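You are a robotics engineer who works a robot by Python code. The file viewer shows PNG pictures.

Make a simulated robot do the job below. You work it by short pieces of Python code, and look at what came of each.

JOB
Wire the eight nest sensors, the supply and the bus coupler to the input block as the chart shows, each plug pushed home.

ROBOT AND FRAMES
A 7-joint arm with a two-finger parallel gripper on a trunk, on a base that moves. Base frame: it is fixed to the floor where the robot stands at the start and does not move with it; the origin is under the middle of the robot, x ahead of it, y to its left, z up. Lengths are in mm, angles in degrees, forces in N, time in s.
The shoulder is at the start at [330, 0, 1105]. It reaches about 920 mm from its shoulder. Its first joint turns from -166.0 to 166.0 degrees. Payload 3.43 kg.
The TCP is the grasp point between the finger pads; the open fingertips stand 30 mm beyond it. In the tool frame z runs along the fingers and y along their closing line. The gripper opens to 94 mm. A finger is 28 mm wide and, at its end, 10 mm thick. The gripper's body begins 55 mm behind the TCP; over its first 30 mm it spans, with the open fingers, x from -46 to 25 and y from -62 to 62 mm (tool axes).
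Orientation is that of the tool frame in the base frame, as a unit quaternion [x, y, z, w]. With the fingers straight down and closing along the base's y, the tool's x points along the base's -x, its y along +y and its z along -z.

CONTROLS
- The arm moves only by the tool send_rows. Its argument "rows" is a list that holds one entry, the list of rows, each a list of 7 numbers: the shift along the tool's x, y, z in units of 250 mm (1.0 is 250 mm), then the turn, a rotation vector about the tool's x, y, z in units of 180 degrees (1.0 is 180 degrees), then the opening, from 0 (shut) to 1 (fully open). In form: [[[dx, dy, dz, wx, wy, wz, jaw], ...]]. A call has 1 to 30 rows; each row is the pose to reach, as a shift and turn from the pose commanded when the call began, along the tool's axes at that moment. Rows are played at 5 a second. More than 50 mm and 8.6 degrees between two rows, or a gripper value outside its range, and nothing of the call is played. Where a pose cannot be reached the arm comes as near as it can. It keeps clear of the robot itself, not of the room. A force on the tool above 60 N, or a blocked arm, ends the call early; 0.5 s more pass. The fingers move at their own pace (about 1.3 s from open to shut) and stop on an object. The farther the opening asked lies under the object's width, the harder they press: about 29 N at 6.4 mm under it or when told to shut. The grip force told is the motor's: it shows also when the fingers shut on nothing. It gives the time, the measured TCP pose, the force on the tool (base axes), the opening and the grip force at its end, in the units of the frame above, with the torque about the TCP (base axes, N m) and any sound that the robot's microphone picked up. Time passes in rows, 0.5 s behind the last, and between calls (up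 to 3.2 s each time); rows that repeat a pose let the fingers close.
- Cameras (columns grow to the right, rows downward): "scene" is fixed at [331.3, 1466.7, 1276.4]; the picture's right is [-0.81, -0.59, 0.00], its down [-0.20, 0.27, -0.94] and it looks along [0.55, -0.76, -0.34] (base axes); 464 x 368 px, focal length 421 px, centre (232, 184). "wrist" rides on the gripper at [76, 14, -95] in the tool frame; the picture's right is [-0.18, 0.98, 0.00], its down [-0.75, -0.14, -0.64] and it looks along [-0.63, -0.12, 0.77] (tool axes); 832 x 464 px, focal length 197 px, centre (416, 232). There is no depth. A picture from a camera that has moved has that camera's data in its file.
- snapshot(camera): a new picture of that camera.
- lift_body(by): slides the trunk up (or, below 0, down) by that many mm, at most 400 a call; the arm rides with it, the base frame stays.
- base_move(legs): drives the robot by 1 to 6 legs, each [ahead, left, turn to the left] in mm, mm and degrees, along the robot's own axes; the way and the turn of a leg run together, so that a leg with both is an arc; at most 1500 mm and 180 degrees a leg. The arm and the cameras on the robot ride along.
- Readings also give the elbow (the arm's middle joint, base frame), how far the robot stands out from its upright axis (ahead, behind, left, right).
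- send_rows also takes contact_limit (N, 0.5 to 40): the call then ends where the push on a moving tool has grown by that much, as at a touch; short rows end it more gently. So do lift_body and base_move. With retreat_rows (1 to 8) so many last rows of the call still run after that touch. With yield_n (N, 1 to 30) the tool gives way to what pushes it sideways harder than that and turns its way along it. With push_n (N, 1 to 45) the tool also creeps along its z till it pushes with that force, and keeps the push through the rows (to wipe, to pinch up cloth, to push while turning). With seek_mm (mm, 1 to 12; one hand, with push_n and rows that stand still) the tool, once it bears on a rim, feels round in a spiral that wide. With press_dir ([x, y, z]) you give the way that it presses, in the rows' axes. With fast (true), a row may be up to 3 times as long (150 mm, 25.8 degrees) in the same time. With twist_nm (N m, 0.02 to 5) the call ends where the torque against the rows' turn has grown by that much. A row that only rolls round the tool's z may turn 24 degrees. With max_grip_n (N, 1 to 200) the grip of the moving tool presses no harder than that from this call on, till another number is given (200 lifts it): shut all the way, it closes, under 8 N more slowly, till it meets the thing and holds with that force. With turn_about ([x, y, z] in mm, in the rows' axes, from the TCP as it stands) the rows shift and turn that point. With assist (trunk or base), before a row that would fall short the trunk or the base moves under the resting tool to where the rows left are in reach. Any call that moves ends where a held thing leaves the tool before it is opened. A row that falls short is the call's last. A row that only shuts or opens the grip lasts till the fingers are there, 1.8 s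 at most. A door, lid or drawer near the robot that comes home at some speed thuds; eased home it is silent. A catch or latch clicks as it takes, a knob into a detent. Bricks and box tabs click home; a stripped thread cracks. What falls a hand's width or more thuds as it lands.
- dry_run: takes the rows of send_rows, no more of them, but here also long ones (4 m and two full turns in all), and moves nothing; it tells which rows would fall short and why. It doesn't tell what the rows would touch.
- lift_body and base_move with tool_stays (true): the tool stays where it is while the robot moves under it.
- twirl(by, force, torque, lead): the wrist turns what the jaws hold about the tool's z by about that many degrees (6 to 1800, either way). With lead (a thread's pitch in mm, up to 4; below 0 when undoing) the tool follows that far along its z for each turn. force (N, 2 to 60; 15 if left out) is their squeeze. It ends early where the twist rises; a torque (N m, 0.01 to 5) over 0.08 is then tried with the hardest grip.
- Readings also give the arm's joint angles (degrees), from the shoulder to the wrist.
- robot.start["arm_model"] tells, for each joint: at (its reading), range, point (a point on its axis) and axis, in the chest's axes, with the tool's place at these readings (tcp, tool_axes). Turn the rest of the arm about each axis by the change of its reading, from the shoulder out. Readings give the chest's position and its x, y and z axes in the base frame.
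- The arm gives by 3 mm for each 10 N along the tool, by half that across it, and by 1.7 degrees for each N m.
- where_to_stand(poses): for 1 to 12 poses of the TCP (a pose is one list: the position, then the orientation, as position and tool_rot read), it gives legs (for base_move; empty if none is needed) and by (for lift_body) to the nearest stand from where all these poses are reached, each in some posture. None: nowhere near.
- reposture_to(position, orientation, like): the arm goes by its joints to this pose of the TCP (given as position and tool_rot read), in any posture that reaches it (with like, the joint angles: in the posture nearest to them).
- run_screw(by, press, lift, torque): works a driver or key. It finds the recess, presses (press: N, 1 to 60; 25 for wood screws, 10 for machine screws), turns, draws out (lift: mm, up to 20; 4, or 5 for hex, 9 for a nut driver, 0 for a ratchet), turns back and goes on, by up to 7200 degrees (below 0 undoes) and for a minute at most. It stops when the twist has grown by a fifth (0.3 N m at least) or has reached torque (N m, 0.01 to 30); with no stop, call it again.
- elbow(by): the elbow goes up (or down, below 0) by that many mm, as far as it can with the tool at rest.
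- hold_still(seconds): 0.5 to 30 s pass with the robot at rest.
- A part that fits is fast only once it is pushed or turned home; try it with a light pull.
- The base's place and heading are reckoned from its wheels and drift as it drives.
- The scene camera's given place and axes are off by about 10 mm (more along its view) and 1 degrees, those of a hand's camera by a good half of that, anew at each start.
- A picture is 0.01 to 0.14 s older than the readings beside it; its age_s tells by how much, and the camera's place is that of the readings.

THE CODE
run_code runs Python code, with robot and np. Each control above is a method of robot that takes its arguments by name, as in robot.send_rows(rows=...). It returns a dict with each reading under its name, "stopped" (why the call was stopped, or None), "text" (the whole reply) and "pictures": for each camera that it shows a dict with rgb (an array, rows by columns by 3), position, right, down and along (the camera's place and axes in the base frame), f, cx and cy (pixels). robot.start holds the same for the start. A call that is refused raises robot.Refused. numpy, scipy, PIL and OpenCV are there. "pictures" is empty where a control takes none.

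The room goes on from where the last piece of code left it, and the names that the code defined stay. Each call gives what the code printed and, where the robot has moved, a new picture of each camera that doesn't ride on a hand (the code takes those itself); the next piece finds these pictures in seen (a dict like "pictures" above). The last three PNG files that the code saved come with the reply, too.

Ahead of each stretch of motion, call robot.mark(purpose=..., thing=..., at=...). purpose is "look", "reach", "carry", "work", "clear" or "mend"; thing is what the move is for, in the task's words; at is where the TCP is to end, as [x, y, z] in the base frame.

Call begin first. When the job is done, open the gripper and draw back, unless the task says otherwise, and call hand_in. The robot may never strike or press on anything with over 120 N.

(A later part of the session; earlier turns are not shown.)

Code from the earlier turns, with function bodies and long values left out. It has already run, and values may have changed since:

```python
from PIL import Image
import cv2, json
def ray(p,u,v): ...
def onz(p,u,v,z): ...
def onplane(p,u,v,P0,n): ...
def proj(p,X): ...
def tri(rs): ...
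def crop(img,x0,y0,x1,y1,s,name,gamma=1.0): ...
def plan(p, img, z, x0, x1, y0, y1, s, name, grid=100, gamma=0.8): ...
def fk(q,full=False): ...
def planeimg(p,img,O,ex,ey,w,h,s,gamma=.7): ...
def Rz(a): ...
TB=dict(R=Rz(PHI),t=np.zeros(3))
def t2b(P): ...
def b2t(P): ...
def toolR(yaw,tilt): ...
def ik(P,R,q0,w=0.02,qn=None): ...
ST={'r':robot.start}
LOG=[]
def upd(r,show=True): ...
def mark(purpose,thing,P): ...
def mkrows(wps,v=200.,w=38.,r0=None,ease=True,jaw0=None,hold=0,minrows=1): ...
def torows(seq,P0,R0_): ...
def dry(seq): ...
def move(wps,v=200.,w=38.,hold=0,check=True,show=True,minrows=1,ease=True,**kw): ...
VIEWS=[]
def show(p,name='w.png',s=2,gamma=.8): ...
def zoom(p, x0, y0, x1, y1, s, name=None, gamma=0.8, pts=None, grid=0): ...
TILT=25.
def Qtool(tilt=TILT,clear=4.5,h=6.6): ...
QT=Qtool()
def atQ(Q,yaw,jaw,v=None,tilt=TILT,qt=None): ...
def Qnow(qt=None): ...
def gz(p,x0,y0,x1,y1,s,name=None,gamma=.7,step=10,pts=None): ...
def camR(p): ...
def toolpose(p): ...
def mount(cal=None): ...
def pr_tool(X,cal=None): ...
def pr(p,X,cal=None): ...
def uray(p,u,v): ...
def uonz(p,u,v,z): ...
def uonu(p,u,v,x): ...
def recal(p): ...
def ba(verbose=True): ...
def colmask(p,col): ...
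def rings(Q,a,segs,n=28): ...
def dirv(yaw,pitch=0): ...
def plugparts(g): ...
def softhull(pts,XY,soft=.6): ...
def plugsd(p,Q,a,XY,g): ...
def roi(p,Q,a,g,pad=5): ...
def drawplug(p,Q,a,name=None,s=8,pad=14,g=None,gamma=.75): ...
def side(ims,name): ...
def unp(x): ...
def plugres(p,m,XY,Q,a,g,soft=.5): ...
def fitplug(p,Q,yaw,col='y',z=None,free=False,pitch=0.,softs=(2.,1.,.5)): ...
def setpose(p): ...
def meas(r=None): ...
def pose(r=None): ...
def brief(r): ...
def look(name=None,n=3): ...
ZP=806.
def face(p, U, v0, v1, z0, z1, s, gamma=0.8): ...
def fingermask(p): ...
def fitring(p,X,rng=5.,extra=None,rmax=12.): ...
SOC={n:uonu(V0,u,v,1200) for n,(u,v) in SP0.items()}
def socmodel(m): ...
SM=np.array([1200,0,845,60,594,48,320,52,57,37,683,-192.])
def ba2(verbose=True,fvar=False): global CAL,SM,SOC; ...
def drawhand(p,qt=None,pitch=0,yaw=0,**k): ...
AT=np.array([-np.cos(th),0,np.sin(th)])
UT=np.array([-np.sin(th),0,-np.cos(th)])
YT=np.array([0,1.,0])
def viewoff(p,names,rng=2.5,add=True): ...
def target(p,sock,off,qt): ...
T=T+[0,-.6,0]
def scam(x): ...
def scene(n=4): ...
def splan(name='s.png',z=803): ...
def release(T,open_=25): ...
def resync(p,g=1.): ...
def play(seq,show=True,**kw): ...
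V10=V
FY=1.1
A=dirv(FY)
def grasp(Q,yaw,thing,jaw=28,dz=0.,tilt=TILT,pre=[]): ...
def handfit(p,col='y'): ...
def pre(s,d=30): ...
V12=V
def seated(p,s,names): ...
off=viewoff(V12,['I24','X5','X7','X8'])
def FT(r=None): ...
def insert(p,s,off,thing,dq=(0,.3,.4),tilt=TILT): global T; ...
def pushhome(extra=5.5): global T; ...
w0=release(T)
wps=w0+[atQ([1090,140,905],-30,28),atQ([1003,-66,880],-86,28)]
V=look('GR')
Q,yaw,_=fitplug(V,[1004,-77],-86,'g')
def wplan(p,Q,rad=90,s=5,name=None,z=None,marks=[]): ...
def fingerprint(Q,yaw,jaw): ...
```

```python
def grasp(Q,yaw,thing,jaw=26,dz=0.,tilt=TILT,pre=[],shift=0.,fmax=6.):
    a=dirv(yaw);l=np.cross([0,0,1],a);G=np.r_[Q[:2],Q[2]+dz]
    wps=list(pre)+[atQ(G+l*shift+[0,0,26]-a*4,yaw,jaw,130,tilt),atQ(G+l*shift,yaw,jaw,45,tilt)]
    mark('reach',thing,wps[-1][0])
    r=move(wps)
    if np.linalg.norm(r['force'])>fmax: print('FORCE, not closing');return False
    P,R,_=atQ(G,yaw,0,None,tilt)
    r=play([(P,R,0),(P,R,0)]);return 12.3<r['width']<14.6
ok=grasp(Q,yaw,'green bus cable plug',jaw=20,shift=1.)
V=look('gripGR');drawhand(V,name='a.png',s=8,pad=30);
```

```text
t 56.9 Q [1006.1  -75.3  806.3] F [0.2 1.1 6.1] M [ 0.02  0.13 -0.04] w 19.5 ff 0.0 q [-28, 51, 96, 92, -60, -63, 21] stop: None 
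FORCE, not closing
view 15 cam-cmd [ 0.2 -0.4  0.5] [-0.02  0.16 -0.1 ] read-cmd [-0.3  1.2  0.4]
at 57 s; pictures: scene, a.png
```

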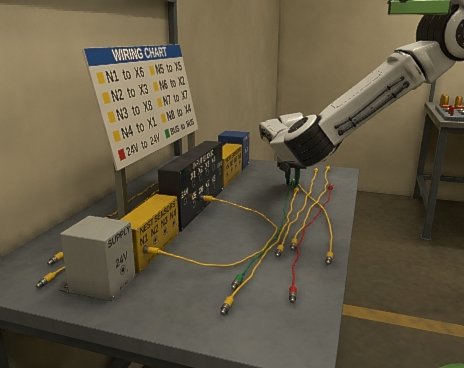

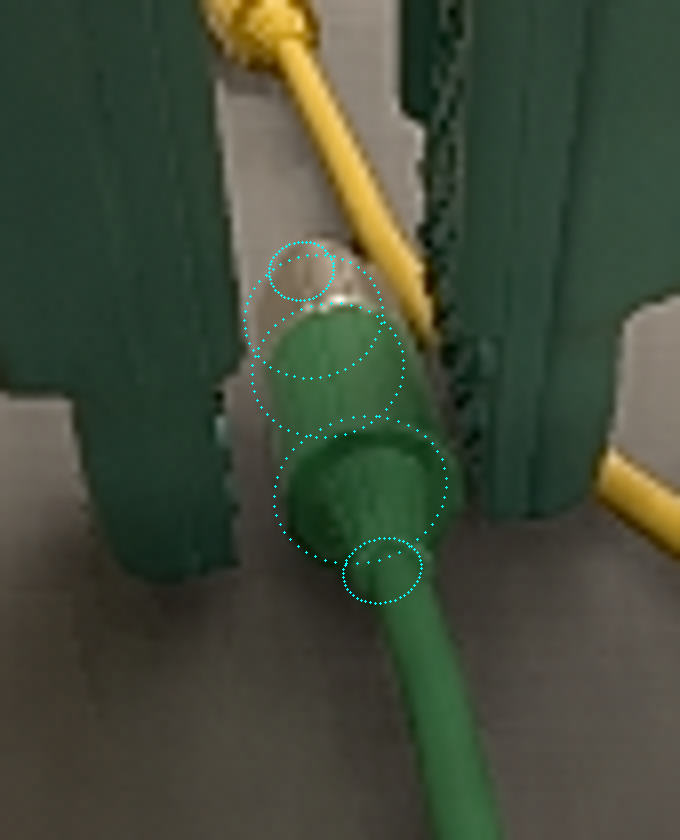

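```python
P,R,_=atQ(Q+[0.3,0,0],yaw,0)
r=play([(P,R,0),(P,R,0)])
V=look('gripGR');drawhand(V,name='a.png',s=8,pad=30);
```

```text
t 58.3 Q [1005.1  -76.6  807. ] F [1.  1.7 4.1] M [ 0.06 -0.01  0.03] w 13.6 ff 28.8 q [-28, 51, 96, 92, -60, -63, 21] stop: None 
view 16 cam-cmd [ 1.1 -1.3  0.8] [-0.04  0.17  0.03] read-cmd [-0.6  0.1  1. ]
at 58 s; pictures: scene, a.png
```

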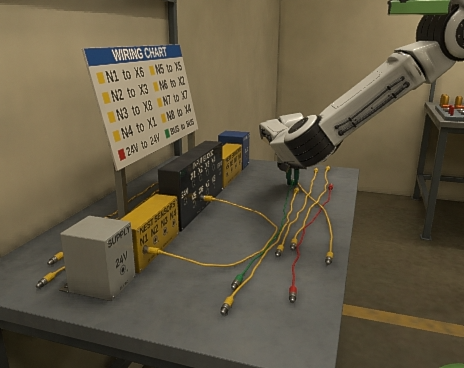

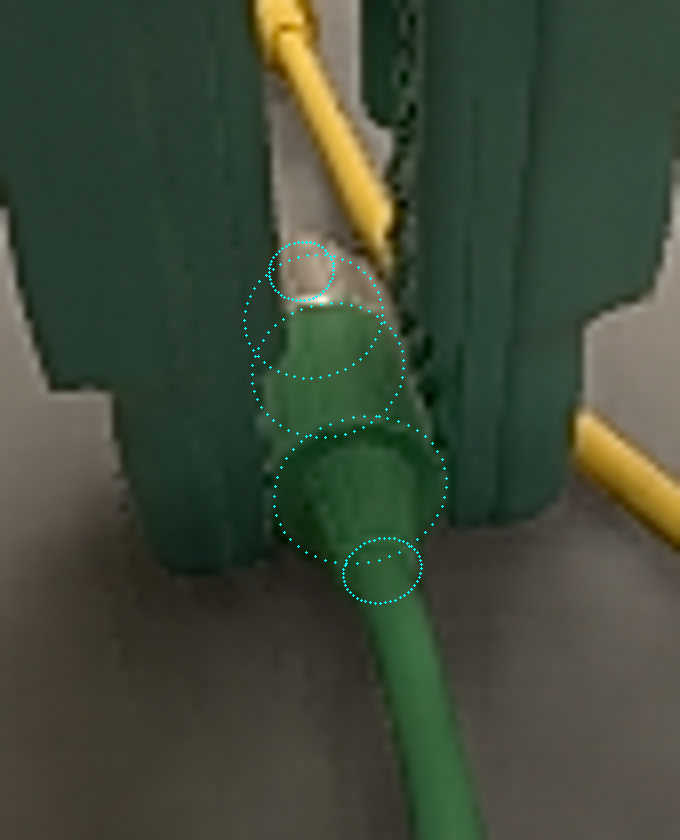

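```python
def carry(s,via,thing,v=170,d=28,near=None):
    wps=[atQ(p_,y_,0) for p_,y_ in via]+[atQ(pre(s,d+22)+[0,0,3],FY,0),atQ(pre(s,d),FY,0,70)]
    mark('carry',thing,wps[-1][0])
    r=move(wps,v=v)
    V=look('pre'+s);resync(V,.6);show(V);splan()
    off=viewoff(V,near);drawhand(V,name='a.png',s=10,pad=25)
    return V,off
V,off=carry('IBUS',[([1012,-77,870],-80),([1095,-10,935],-40)],'green plug to BUS on the input block',near=['X7','X8','IBUS','N5','N6','N7'])
```

```text
t 61.8 Q [1179.5  109.4  873.5] F [ 0.5  1.  -0.9] M [-0.03  0.02 -0.01] w 13.6 ff 28.7 q [-35, 51, 79, 96, -32, -87, -52] stop: None 
view 17 cam-cmd [-0.6 -0.9 -0. ] [ 0.04 -0.05  0.34] read-cmd [-0.   0.2 -0.8]
   X7 [ 0.  -1.   1.1] 0.07;   X8 [ 0.  -0.9  1.2] 0.07;   IBUS [ 0. -1.  1.] 0.16;   N5 [ 0.  -0.8  1.2] 0.03;   N6 [ 0.  -0.6  1.3] 0.03;   N7 [ 0.  -0.4  1.4] 0.03;
at 62 s; pictures: scene, w.png, s.png, a.png
```

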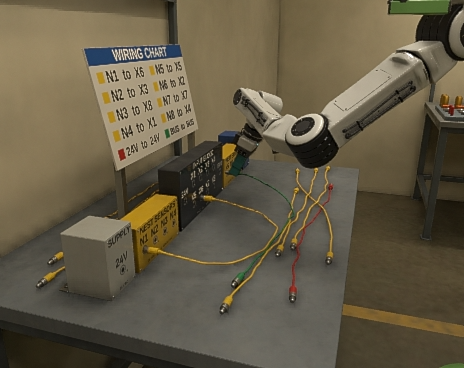

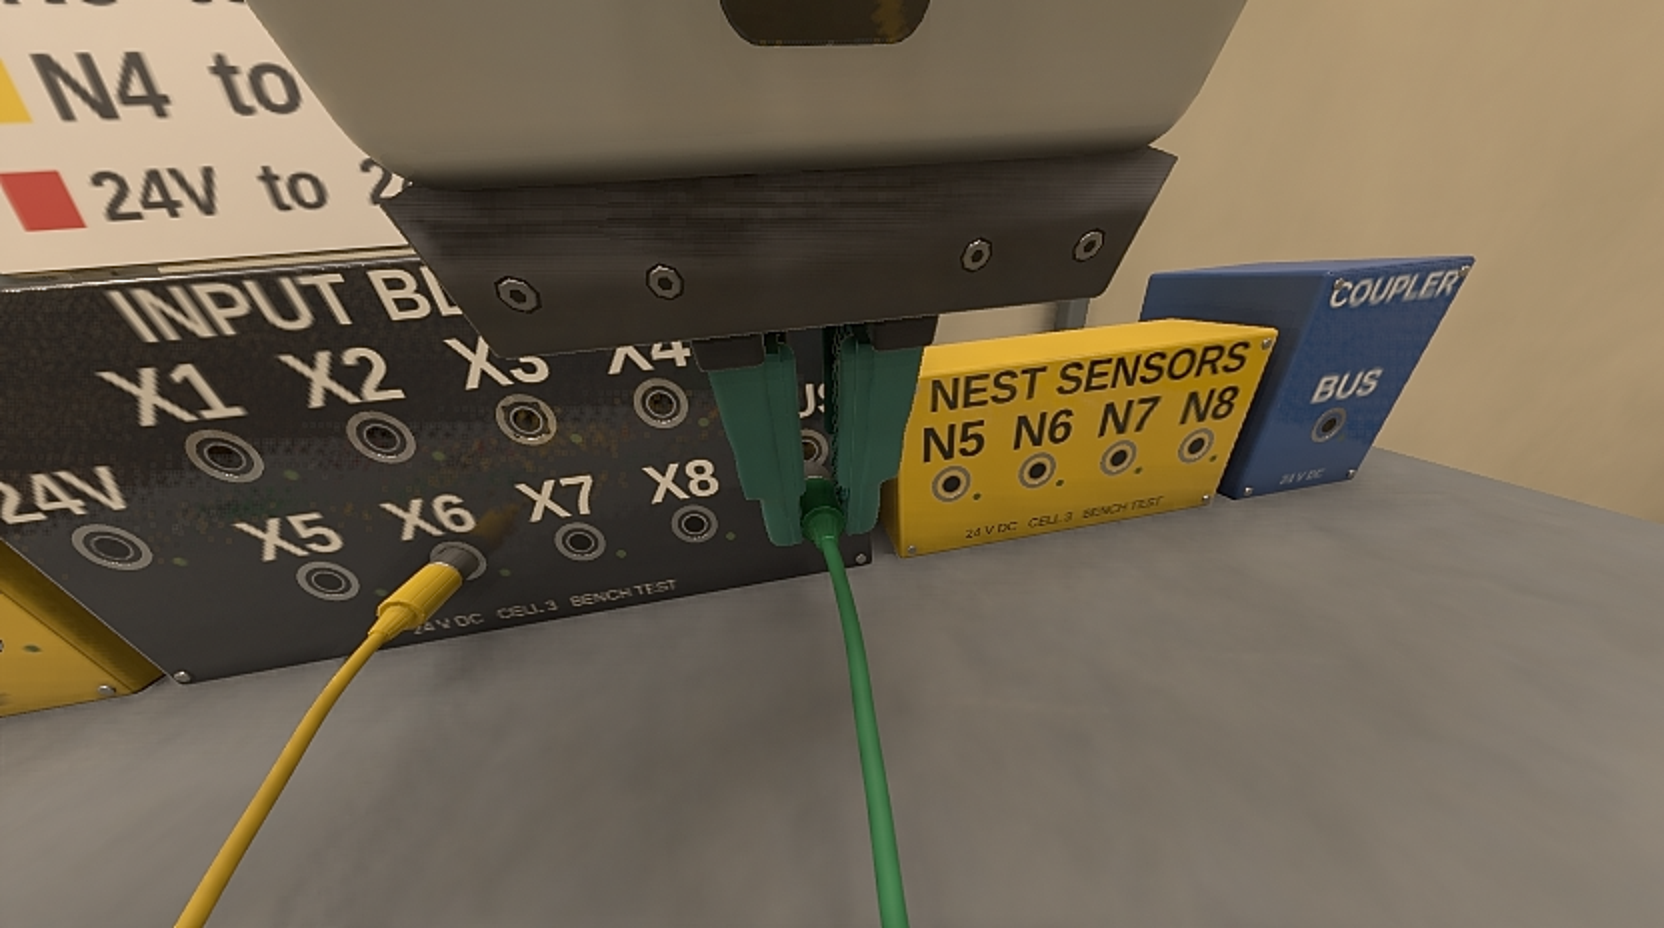

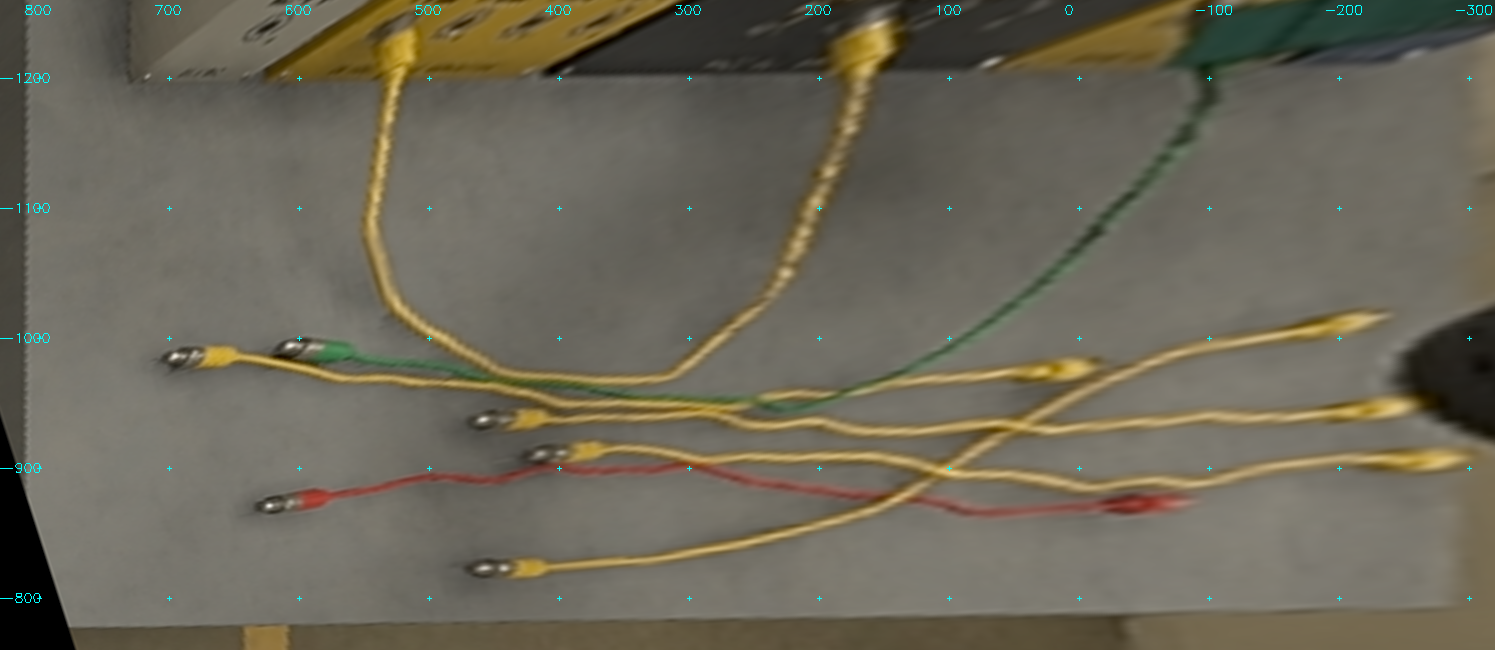

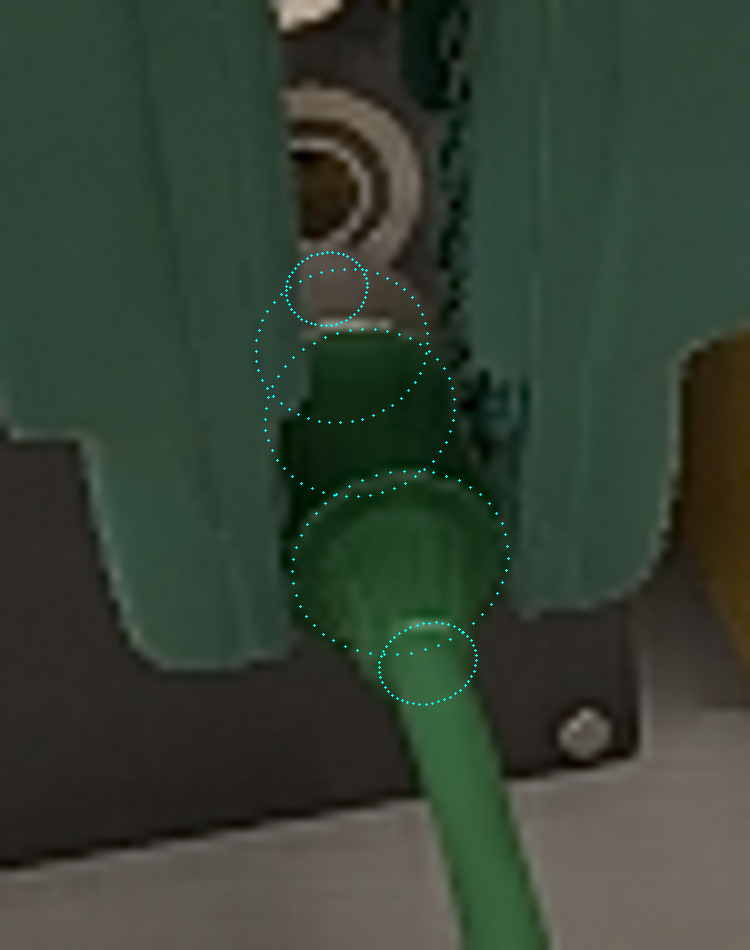

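```python
_brief=brief
def brief(r):
    r=dict(r)
    for k in list(r):
        if k.startswith('stopped in row'): del r[k]
    if r['stopped']: r['stopped']=r['stopped'][:45]
    _brief(r)
ok=insert(V,'IBUS',off,'green plug into BUS on the input block',dq=(0,.2,.3))
V=look('homeIBUS');seated(V,'IBUS',['X8','N5','N6']);splan();
```

```text
T [1208.   109.2  875. ]
t 64.8 Q [1201.9  109.9  874. ] F [-1.8  0.8  1.1] M [ 0.04 -0.02  0.  ] w 13.5 ff 29.2 q [-32, 52, 77, 91, -33, -85, -50] stop: stopped in row 7: the force on the tool chang 
depth -6.1
t 66.0 Q [1205.7  109.4  874.5] F [-17.8   2.4   2.9] M [0.06 0.23 0.12] w 13.5 ff 29.3 q [-32, 53, 76, 89, -33, -85, -49] stop: None {'heard': 'snap'}
t 66.7 Q [1205.6  109.5  874.5] F [ 1.6 -0.4 -1.9] M [0.   0.04 0.03] w 13.5 ff 28.9 q [-32, 52, 76, 90, -33, -84, -49] stop: None {'mean force': [0.43, 0.34, -1.3]}
view 18 cam-cmd [ 1.6  1.3 -1.2] [-0.03 -0.03 -0.06] read-cmd [-0.8  0.2 -0.7]
   X8 [0.  1.1 0.4] 0.08;   N5 [0.  1.2 0.2] 0.06;   N6 [0.  1.3 0.2] 0.03;
seat offset along,left,up [-0.6  0.3  0.5]
at 67 s; pictures: scene, s.png
```

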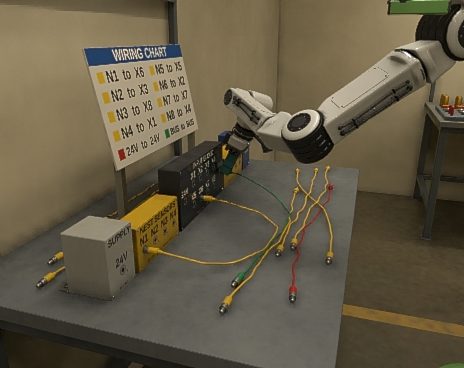

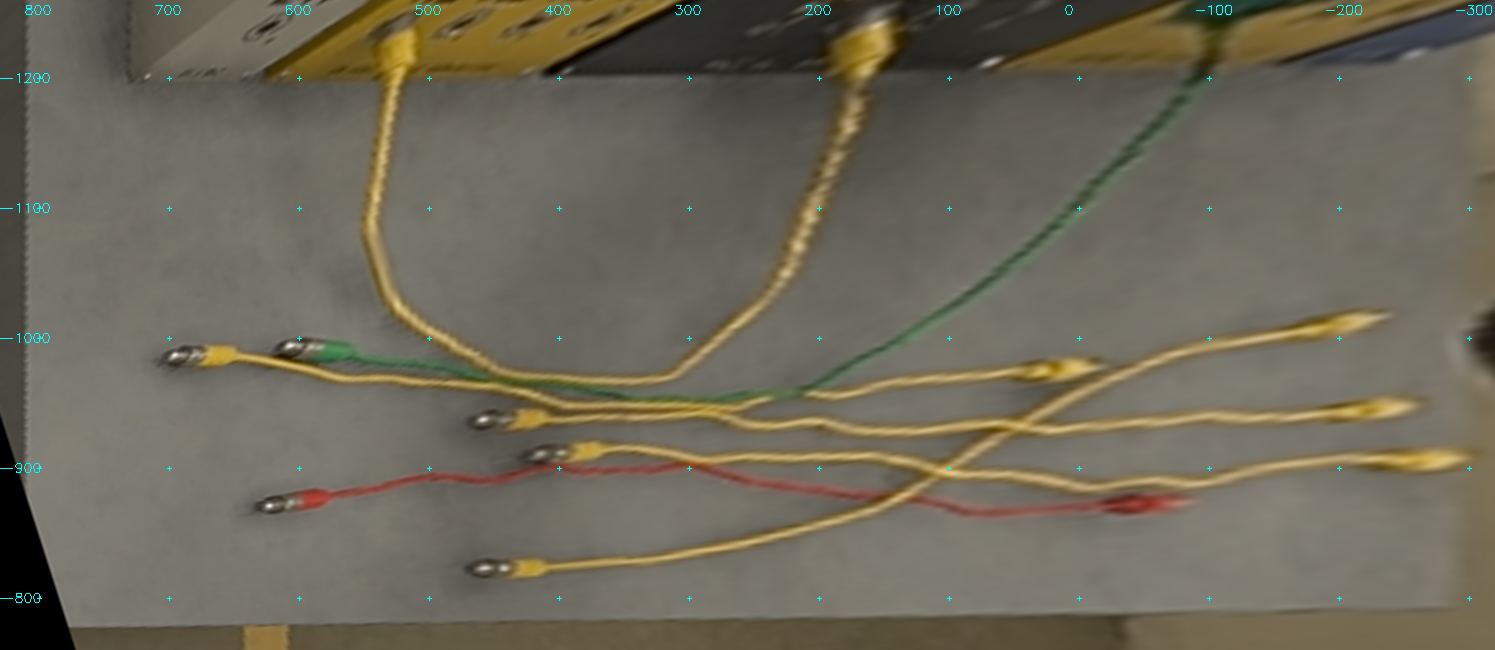

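```python
def pushhome(extra=5.5):
    global T
    F=FT();T=T+np.array([0,np.clip(F[1]/5,-.6,.6),np.clip(F[2]/5,-.6,.6)])
    r=move([atQ(T+A*extra,FY,0,12)],contact_limit=24.,ease=False)
    ok='heard' in r or any('heard' in l for l in LOG[-2:])
    if not ok: print('NO SNAP');return False
    F=FT();Qc=Qnow();T=Qc+A*(F@A)/3.1
    P,R,_=atQ(T-A*1.9,FY,0)
    r=play([(P,R,0)]*3)
    return True
def hover(Q,yaw,col,thing,via,leave=None,h=74,jaw=24,v=220):
    w0=[]
    if leave:
        mark('clear',leave,pose()[0]-pose()[1][:,2]*45);w0=release(T)
    wps=w0+[atQ(p_,y_,26) for p_,y_ in via]+[atQ(np.r_[Q[:2],ZP+h]-dirv(yaw)*10,yaw,26)]
    mark('reach',thing,wps[-1][0])
    r=move(wps,v=v)
    V=look(thing);resync(V);show(V);splan()
    Q,yaw,_=fitplug(V,Q,yaw,col,softs=(4.,2.,1.,.5))
    side([drawplug(V,Q,dirv(yaw)),wplan(V,Q-dirv(yaw)*20,70,5,marks=fingerprint(Q,yaw,jaw))],'a.png')
    return V,Q,yaw
V,Q,yaw=hover([975,1],-87,'y','sensor cable plug for N5',[([1085,70,915],-35)],leave='green plug in BUS')
```

```text
t 67.4 Q [1206.6  109.7  875.3] F [-0.5  0.8 -0.1] M [-0.02 -0.   -0.01] w 24.8 ff 0.1 q [-32, 52, 76, 90, -33, -84, -49] stop: None 
t 71.1 Q [974.1  10.7 880.1] F [0.5 0.5 0.3] M [ 0.03 -0.01  0.01] w 25.4 ff 0.1 q [-45, 58, 100, 110, -66, -70, 22] stop: None 
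view 19 cam-cmd [ 1.1  0.3 -0.1] [-0.11  0.02 -0.09] read-cmd [-0.3 -0.2 -0. ]
plug [978.5   2.4 806. ] yaw -87.5 pitch 0.0 rms 0.113
at 71 s; pictures: scene, w.png, s.png, a.png
```

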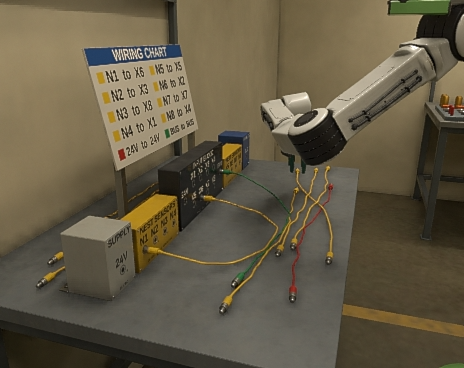

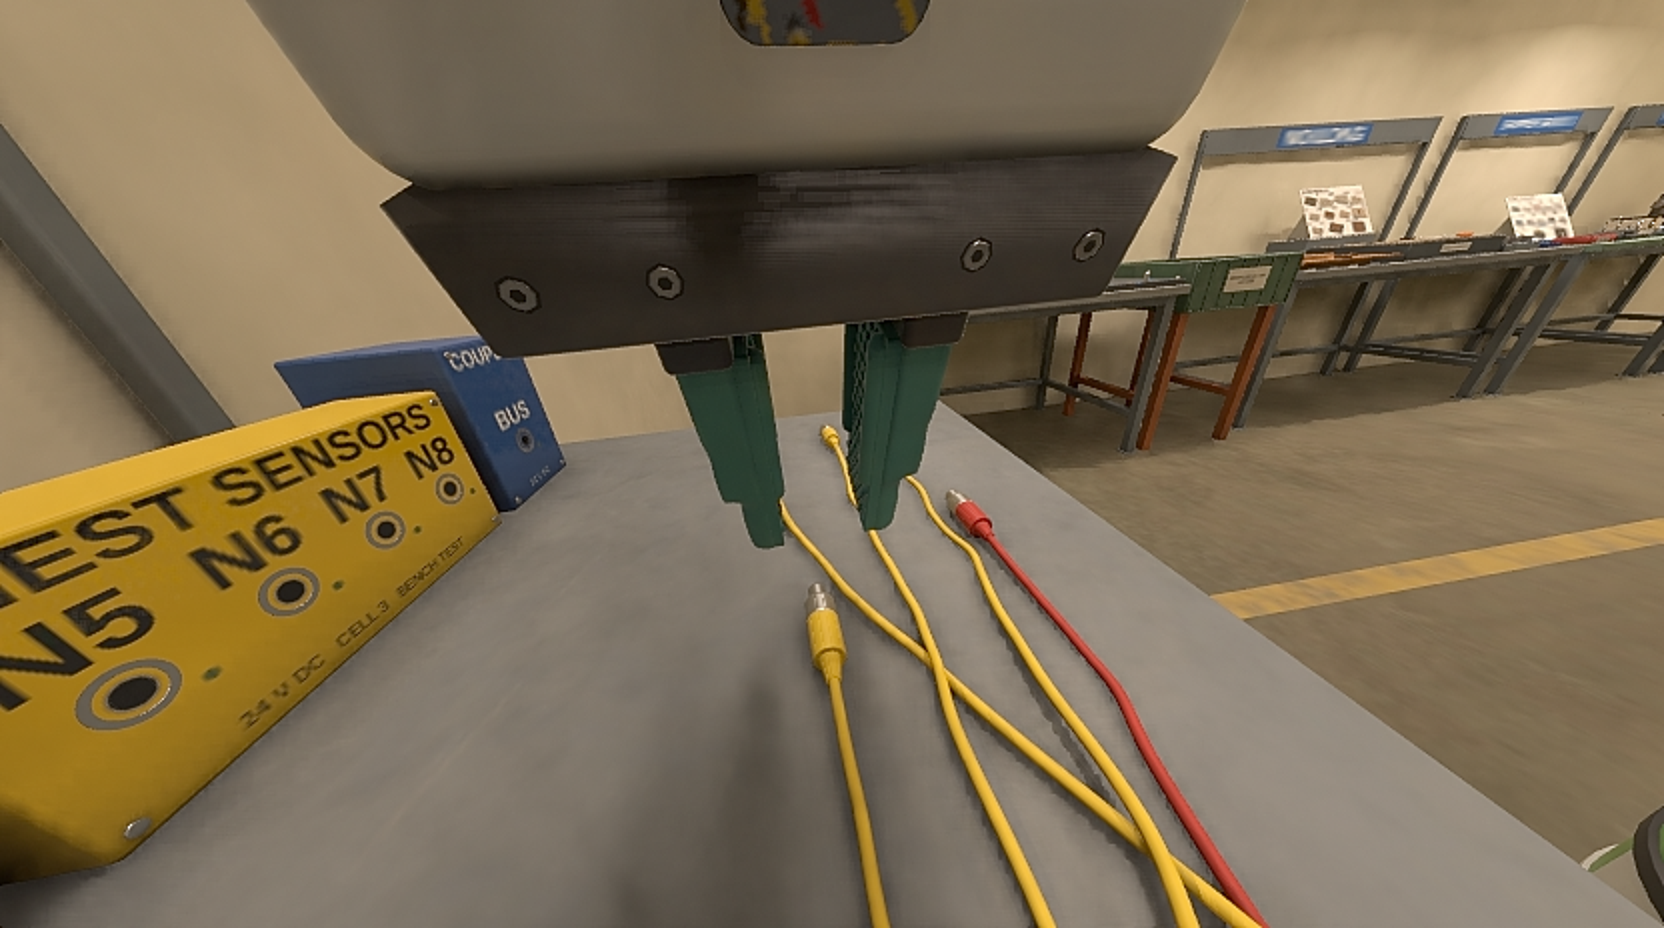

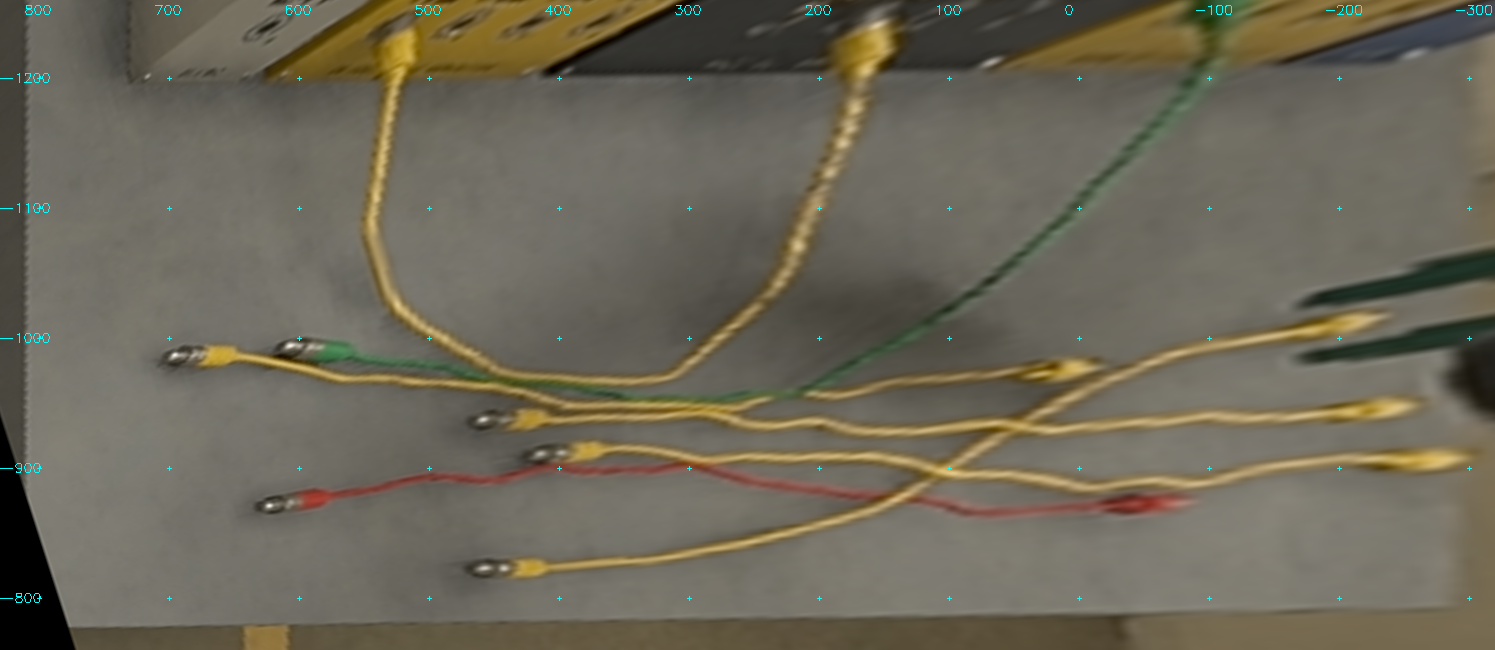

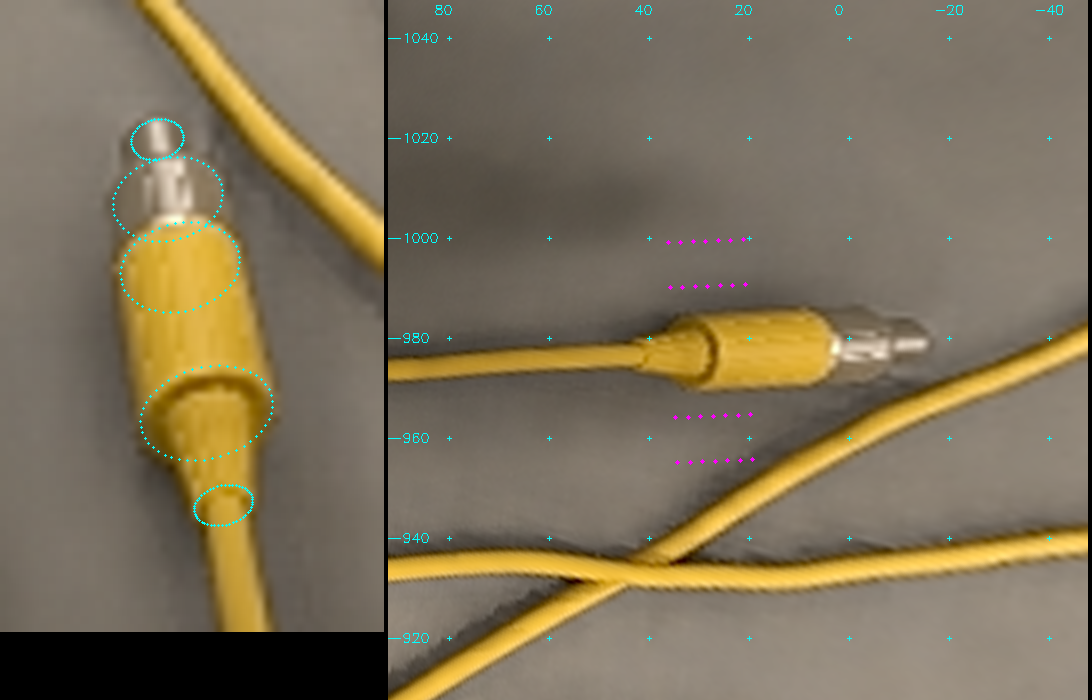

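```python
ok=grasp(Q,yaw,'sensor cable plug for N5',jaw=22)
if ok: V,off=carry('N5',[([985,0,835],-82),([1080,10,858],-40)],'sensor cable plug to N5',near=['X8','X7','N5','N6','N7','N8'])
```

```text
t 72.6 Q [979.5   3.2 806.1] F [-0.9  1.   4.2] M [ 0.06 -0.03 -0.01] w 21.5 ff 0.1 q [-45, 53, 105, 101, -62, -62, 27] stop: None 
t 73.6 Q [979.8   3.3 806.1] F [1.  0.8 4.9] M [ 0.08  0.01 -0.02] w 13.5 ff 29.0 q [-45, 53, 105, 101, -62, -62, 27] stop: None {'mean force': [-0.37, 0.82, 4.21]}
t 77.1 Q [1180.9   37.1  843. ] F [ 0.2  0.6 -0.1] M [ 0.01  0.02 -0.04] w 13.5 ff 28.7 q [-22, 46, 72, 88, -24, -87, -53] stop: None 
view 20 cam-cmd [-0.3  0.4 -0.7] [ 0.15  0.19 -0.06] read-cmd [-0.   0.9 -1.2]
   X8 [ 0.   0.5 -0.5] 0.07;   X7 [ 0.   0.7 -0.6] 0.08;   N5 [ 0.  -0.2 -0.5] 0.08;   N6 [ 0.  -0.2 -0.4] 0.09;   N7 [ 0.  -0.6 -0.4] 0.05;   N8 [ 0.  -0.7 -0.3] 0.04;
at 77 s; pictures: scene, w.png, s.png, a.png
```

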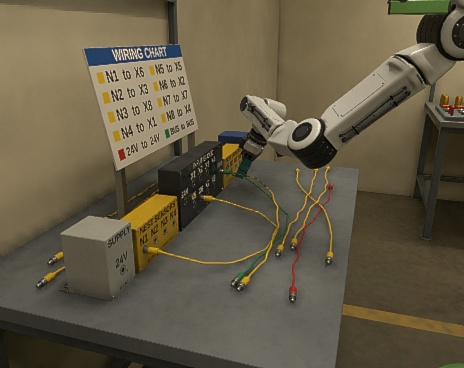

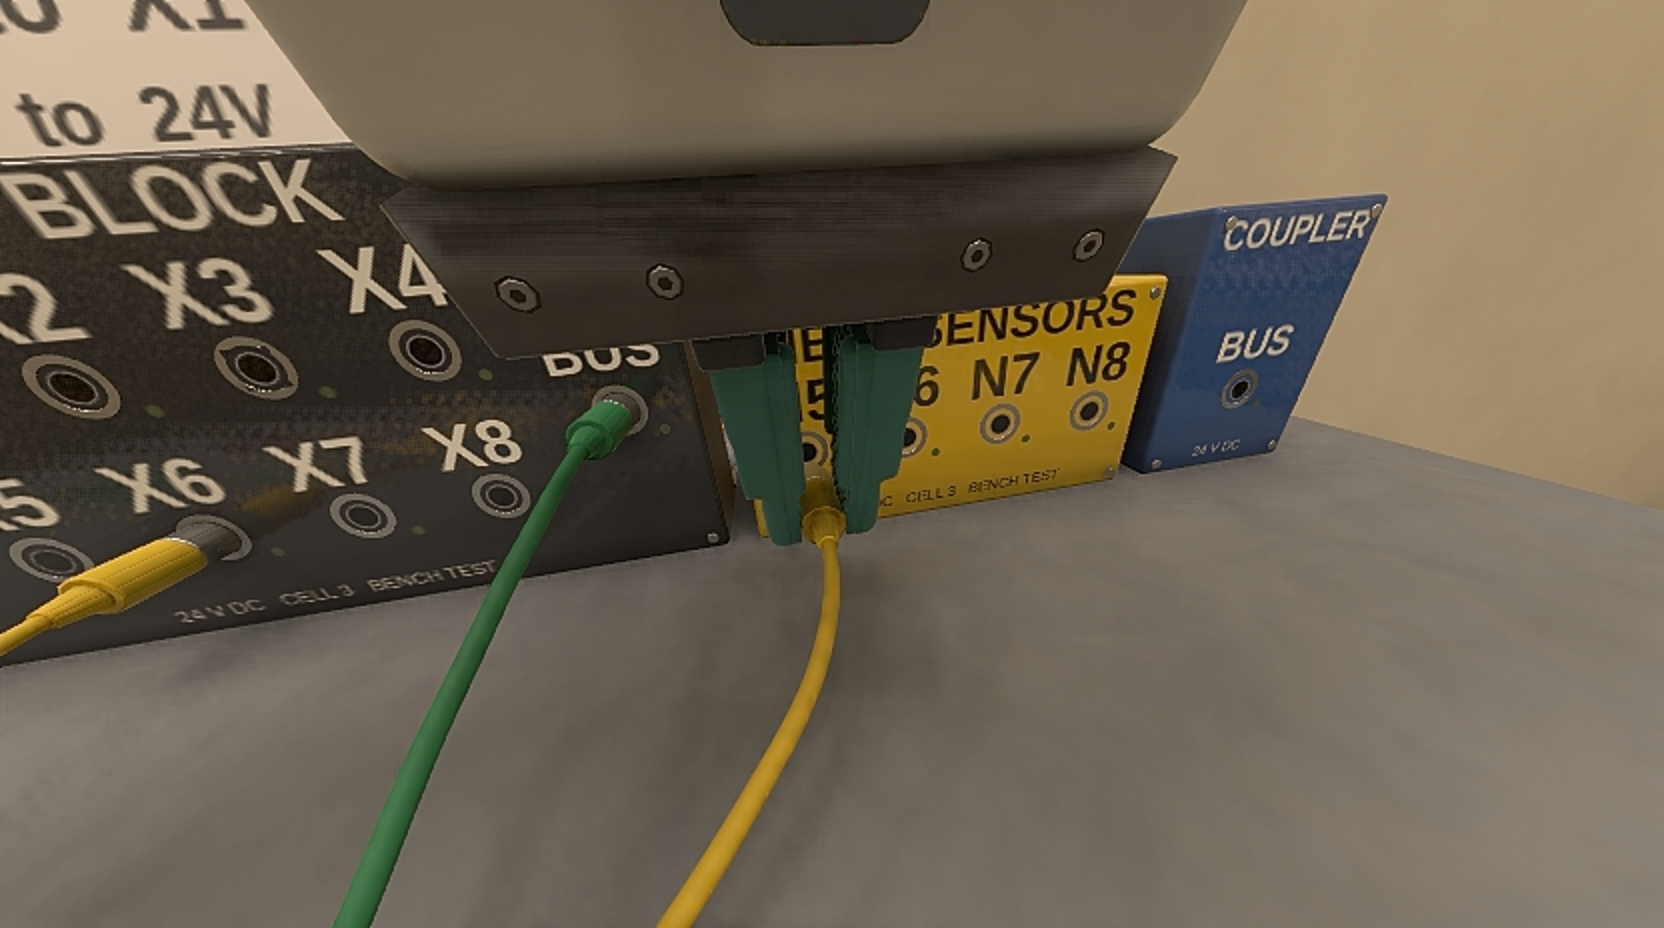

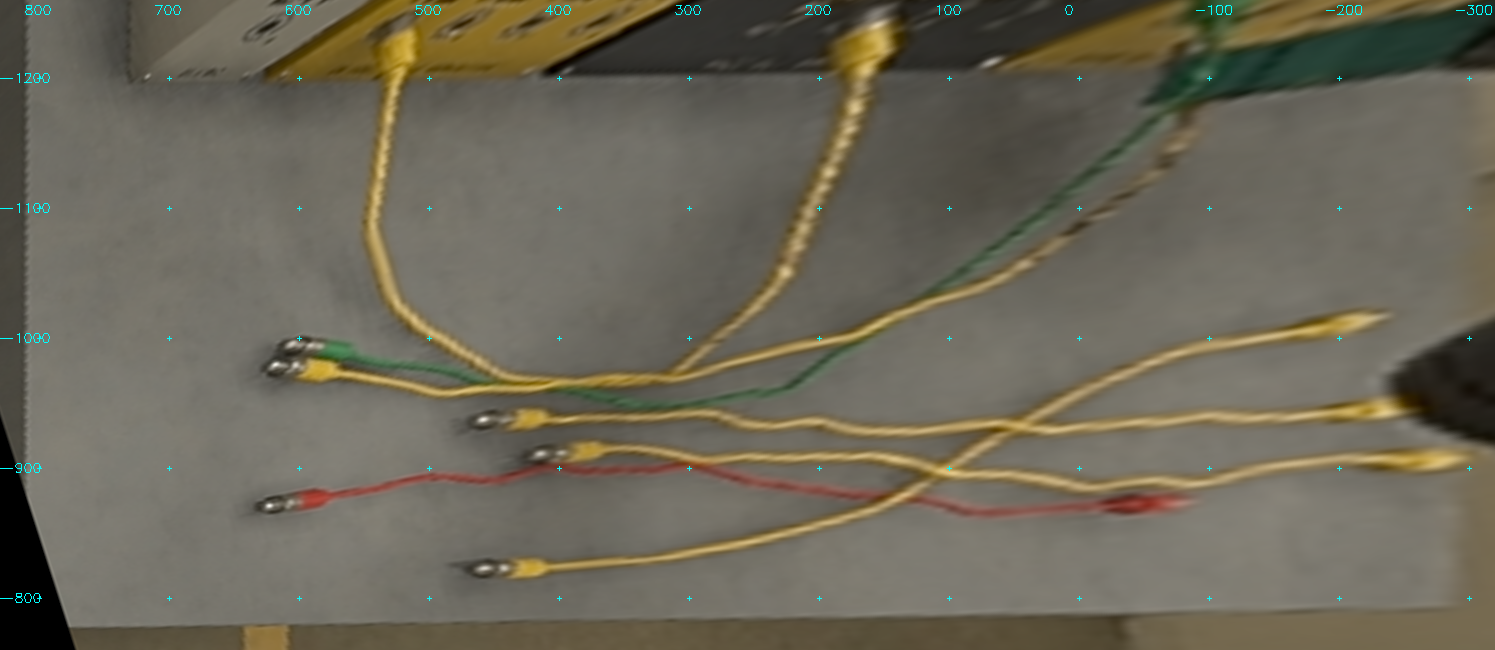

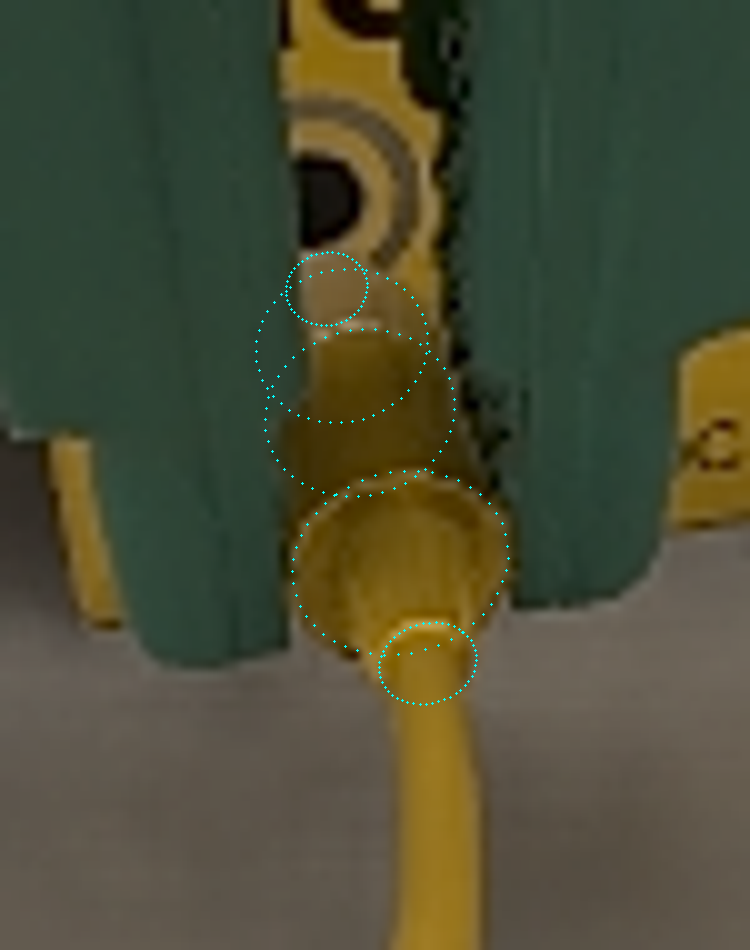

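```python
p=scene(10);crop(p['img'],222,165,312,300,10,'a.png',.8)
```

```text
at 77 s; pictures: a.png
```

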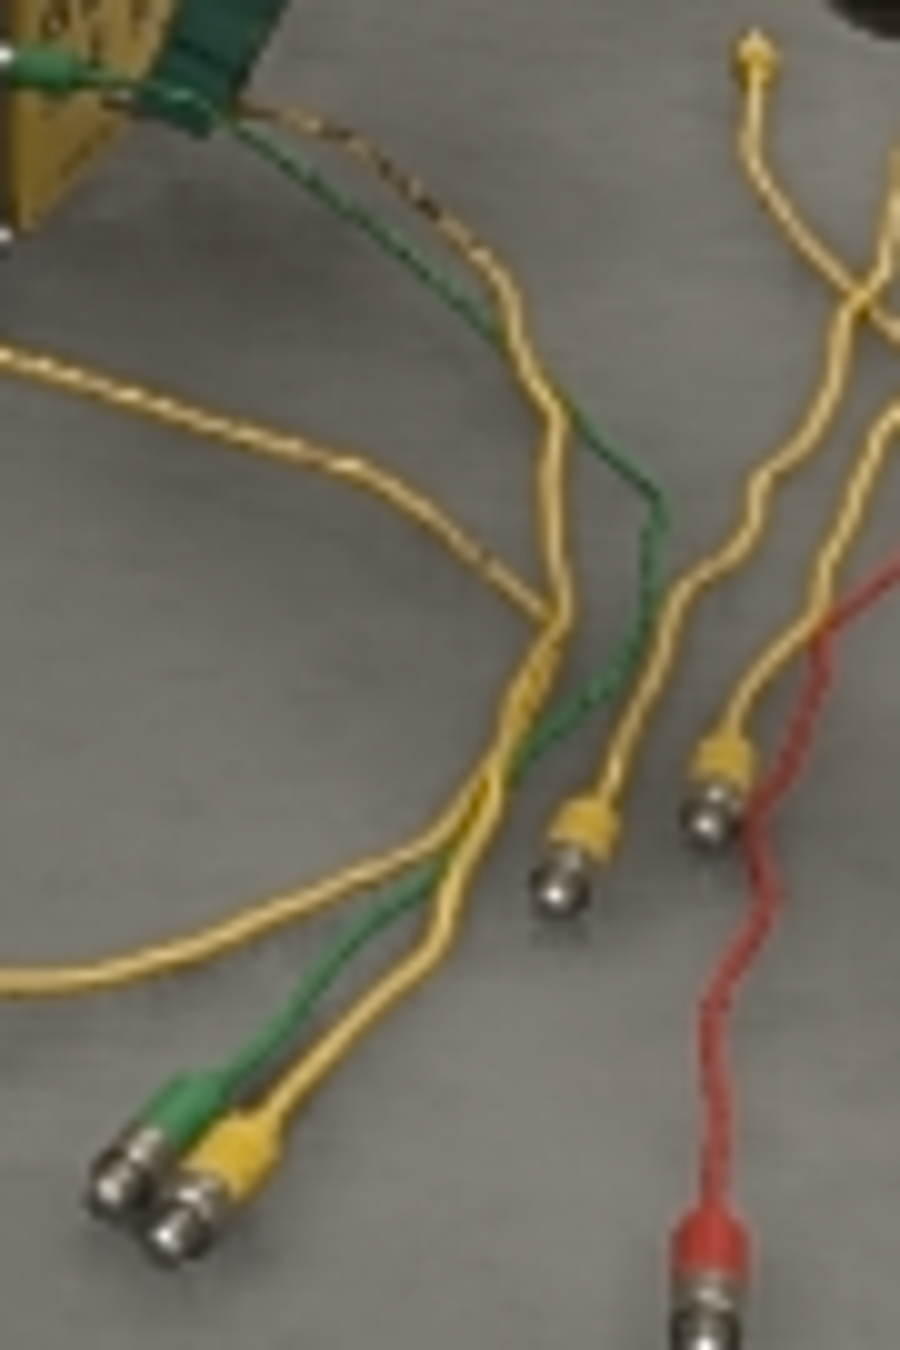

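```python
ok=insert(V,'N5',off,'sensor cable plug into N5',dq=(0,.2,.3))
V=look('homeN5');seated(V,'N5',['X8','N7','N8']);splan();
```

```text
T [1209.2   36.2  843.7]
t 79.0 Q [1200.7   37.1  844.5] F [0.7 0.6 1.4] M [ 0.04 -0.1   0.06] w 13.5 ff 28.7 q [-20, 48, 71, 84, -25, -84, -52] stop: stopped in row 5: the force on the tool chang 
depth -8.5
ON RIM
view 21 cam-cmd [-0.7 -0.1 -0.9] [-0.23 -0.02  0.55] read-cmd [-0.   1.   0.8]
   X8 [ 0.   0.1 -0.8] 0.08;   N7 [ 0.  -0.5 -0.9] 0.04;   N8 [ 0.  -0.3 -0.9] 0.05;
seat offset along,left,up [9.  0.1 0.6]
at 79 s; pictures: scene, s.png
```

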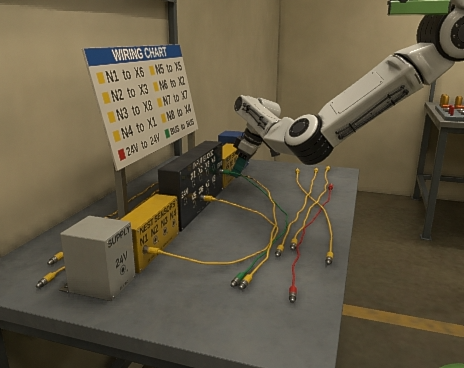

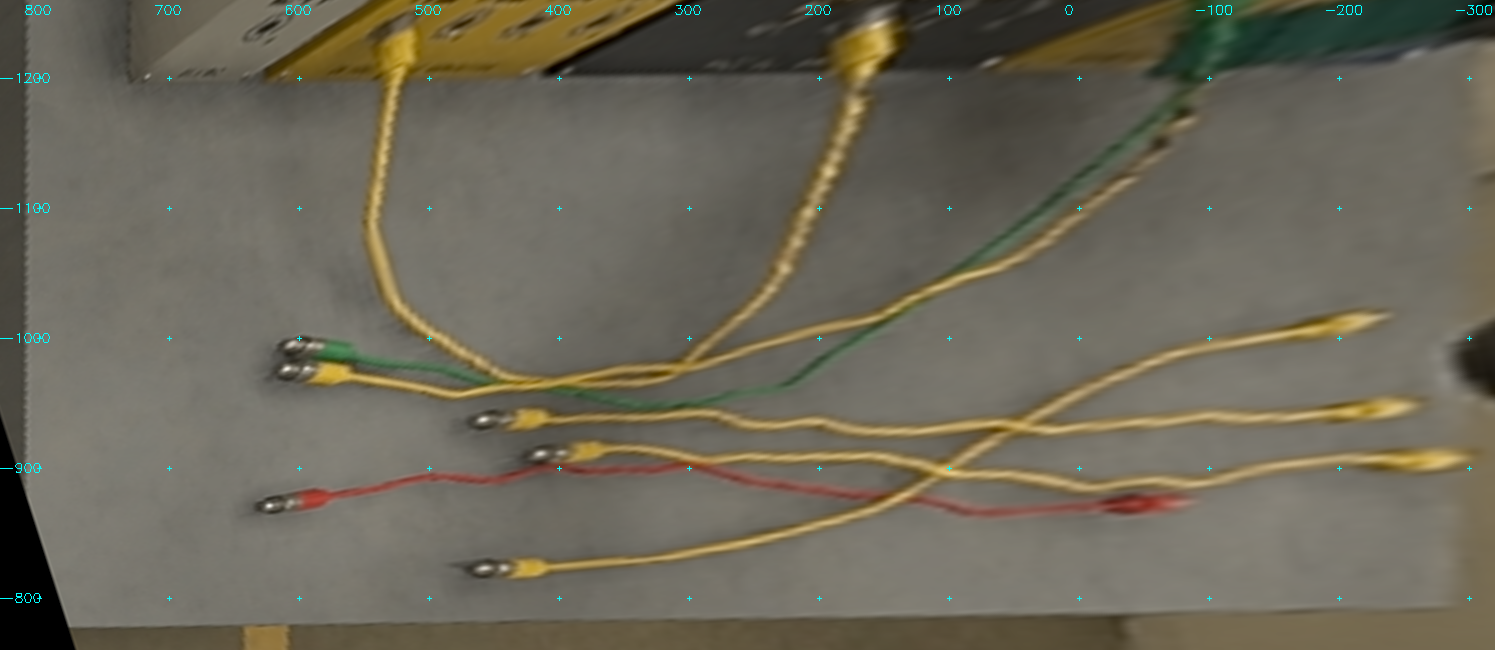

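```python
def feed(lim=10.):
    r=move([atQ(T-A*2,FY,0,10)],contact_limit=lim,ease=False)
    Pm,Rm=meas();d=(Pm+Rm@QT-T)@A;print('depth',round(d,1))
    return d>-7.5
T=T+[0,.2,.2]
if feed(): ok=pushhome()
V=look('homeN5');seated(V,'N5',['X8','N7','N8']);drawhand(V,name='a.png',s=8,pad=25);
```

```text
t 80.2 Q [1203.6   36.5  844.1] F [-6.7  2.4  3.4] M [0.08 0.08 0.1 ] w 13.5 ff 28.6 q [-20, 48, 70, 82, -26, -84, -52] stop: None 
depth -5.6
t 81.3 Q [1208.9   36.9  844.3] F [-8.9 -0.1  0.1] M [0.02 0.23 0.  ] w 13.5 ff 28.9 q [-19, 49, 69, 81, -26, -84, -51] stop: None {'heard': 'snap'}
t 82.0 Q [1208.9   36.9  844.2] F [ 1.4 -2.4  0.3] M [-0.03  0.04 -0.08] w 13.5 ff 28.9 q [-20, 48, 70, 82, -26, -83, -51] stop: None {'mean force': [0.99, -2.55, 0.42]}
view 22 cam-cmd [ 0.3 -0.  -0.7] [-0.06 -0.09  0.17] read-cmd [-1.  -0.  -0.3]
   X8 [0.  0.2 0.6] 0.11;   N7 [0.  0.6 0.2] 0.04;   N8 [0.  0.8 0.2] 0.08;
seat offset along,left,up [-1.3  0.3  0.7]
at 82 s; pictures: scene, a.png
```

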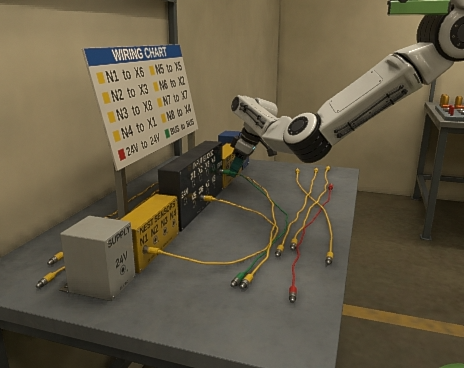

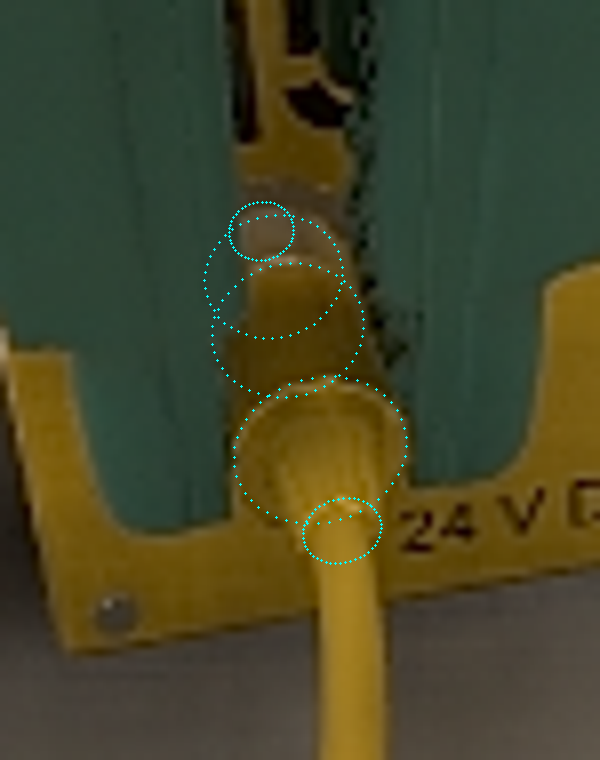

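```python
V,Q,yaw=hover([974,606],90,'y','sensor cable plug for X5',[([1090,150,935],15),([1000,450,915],70)],leave='sensor cable plug in N5')
Qg,yg,_=fitplug(V,[992,605],88,'g')
wplan(V,Q-dirv(yaw)*50,100,5,'b.png',marks=fingerprint(Q,yaw,20));
```

```text
t 82.8 Q [1211.8   38.5  844.8] F [ 0.4 -0.4 -0.4] M [-0.   -0.01 -0.02] w 24.5 ff 0.1 q [-20, 48, 69, 81, -26, -83, -51] stop: None 
t 87.0 Q [971.7 597.6 879.8] F [0.2 0.5 0.3] M [-0.   -0.01  0.02] w 26.2 ff 0.1 q [-90, 69, 98, 103, -44, -94, -105] stop: None 
view 23 cam-cmd [-2.9 -0.6 -0.8] [-0.25  0.24  0.08] read-cmd [-2.   1.8 -0. ]
plug [973.  602.3 806. ] yaw 84.9 pitch 0.0 rms 0.089
plug [993.5 601.3 806. ] yaw 80.2 pitch 0.0 rms 0.077
at 87 s; pictures: scene, s.png, a.png, b.png
```

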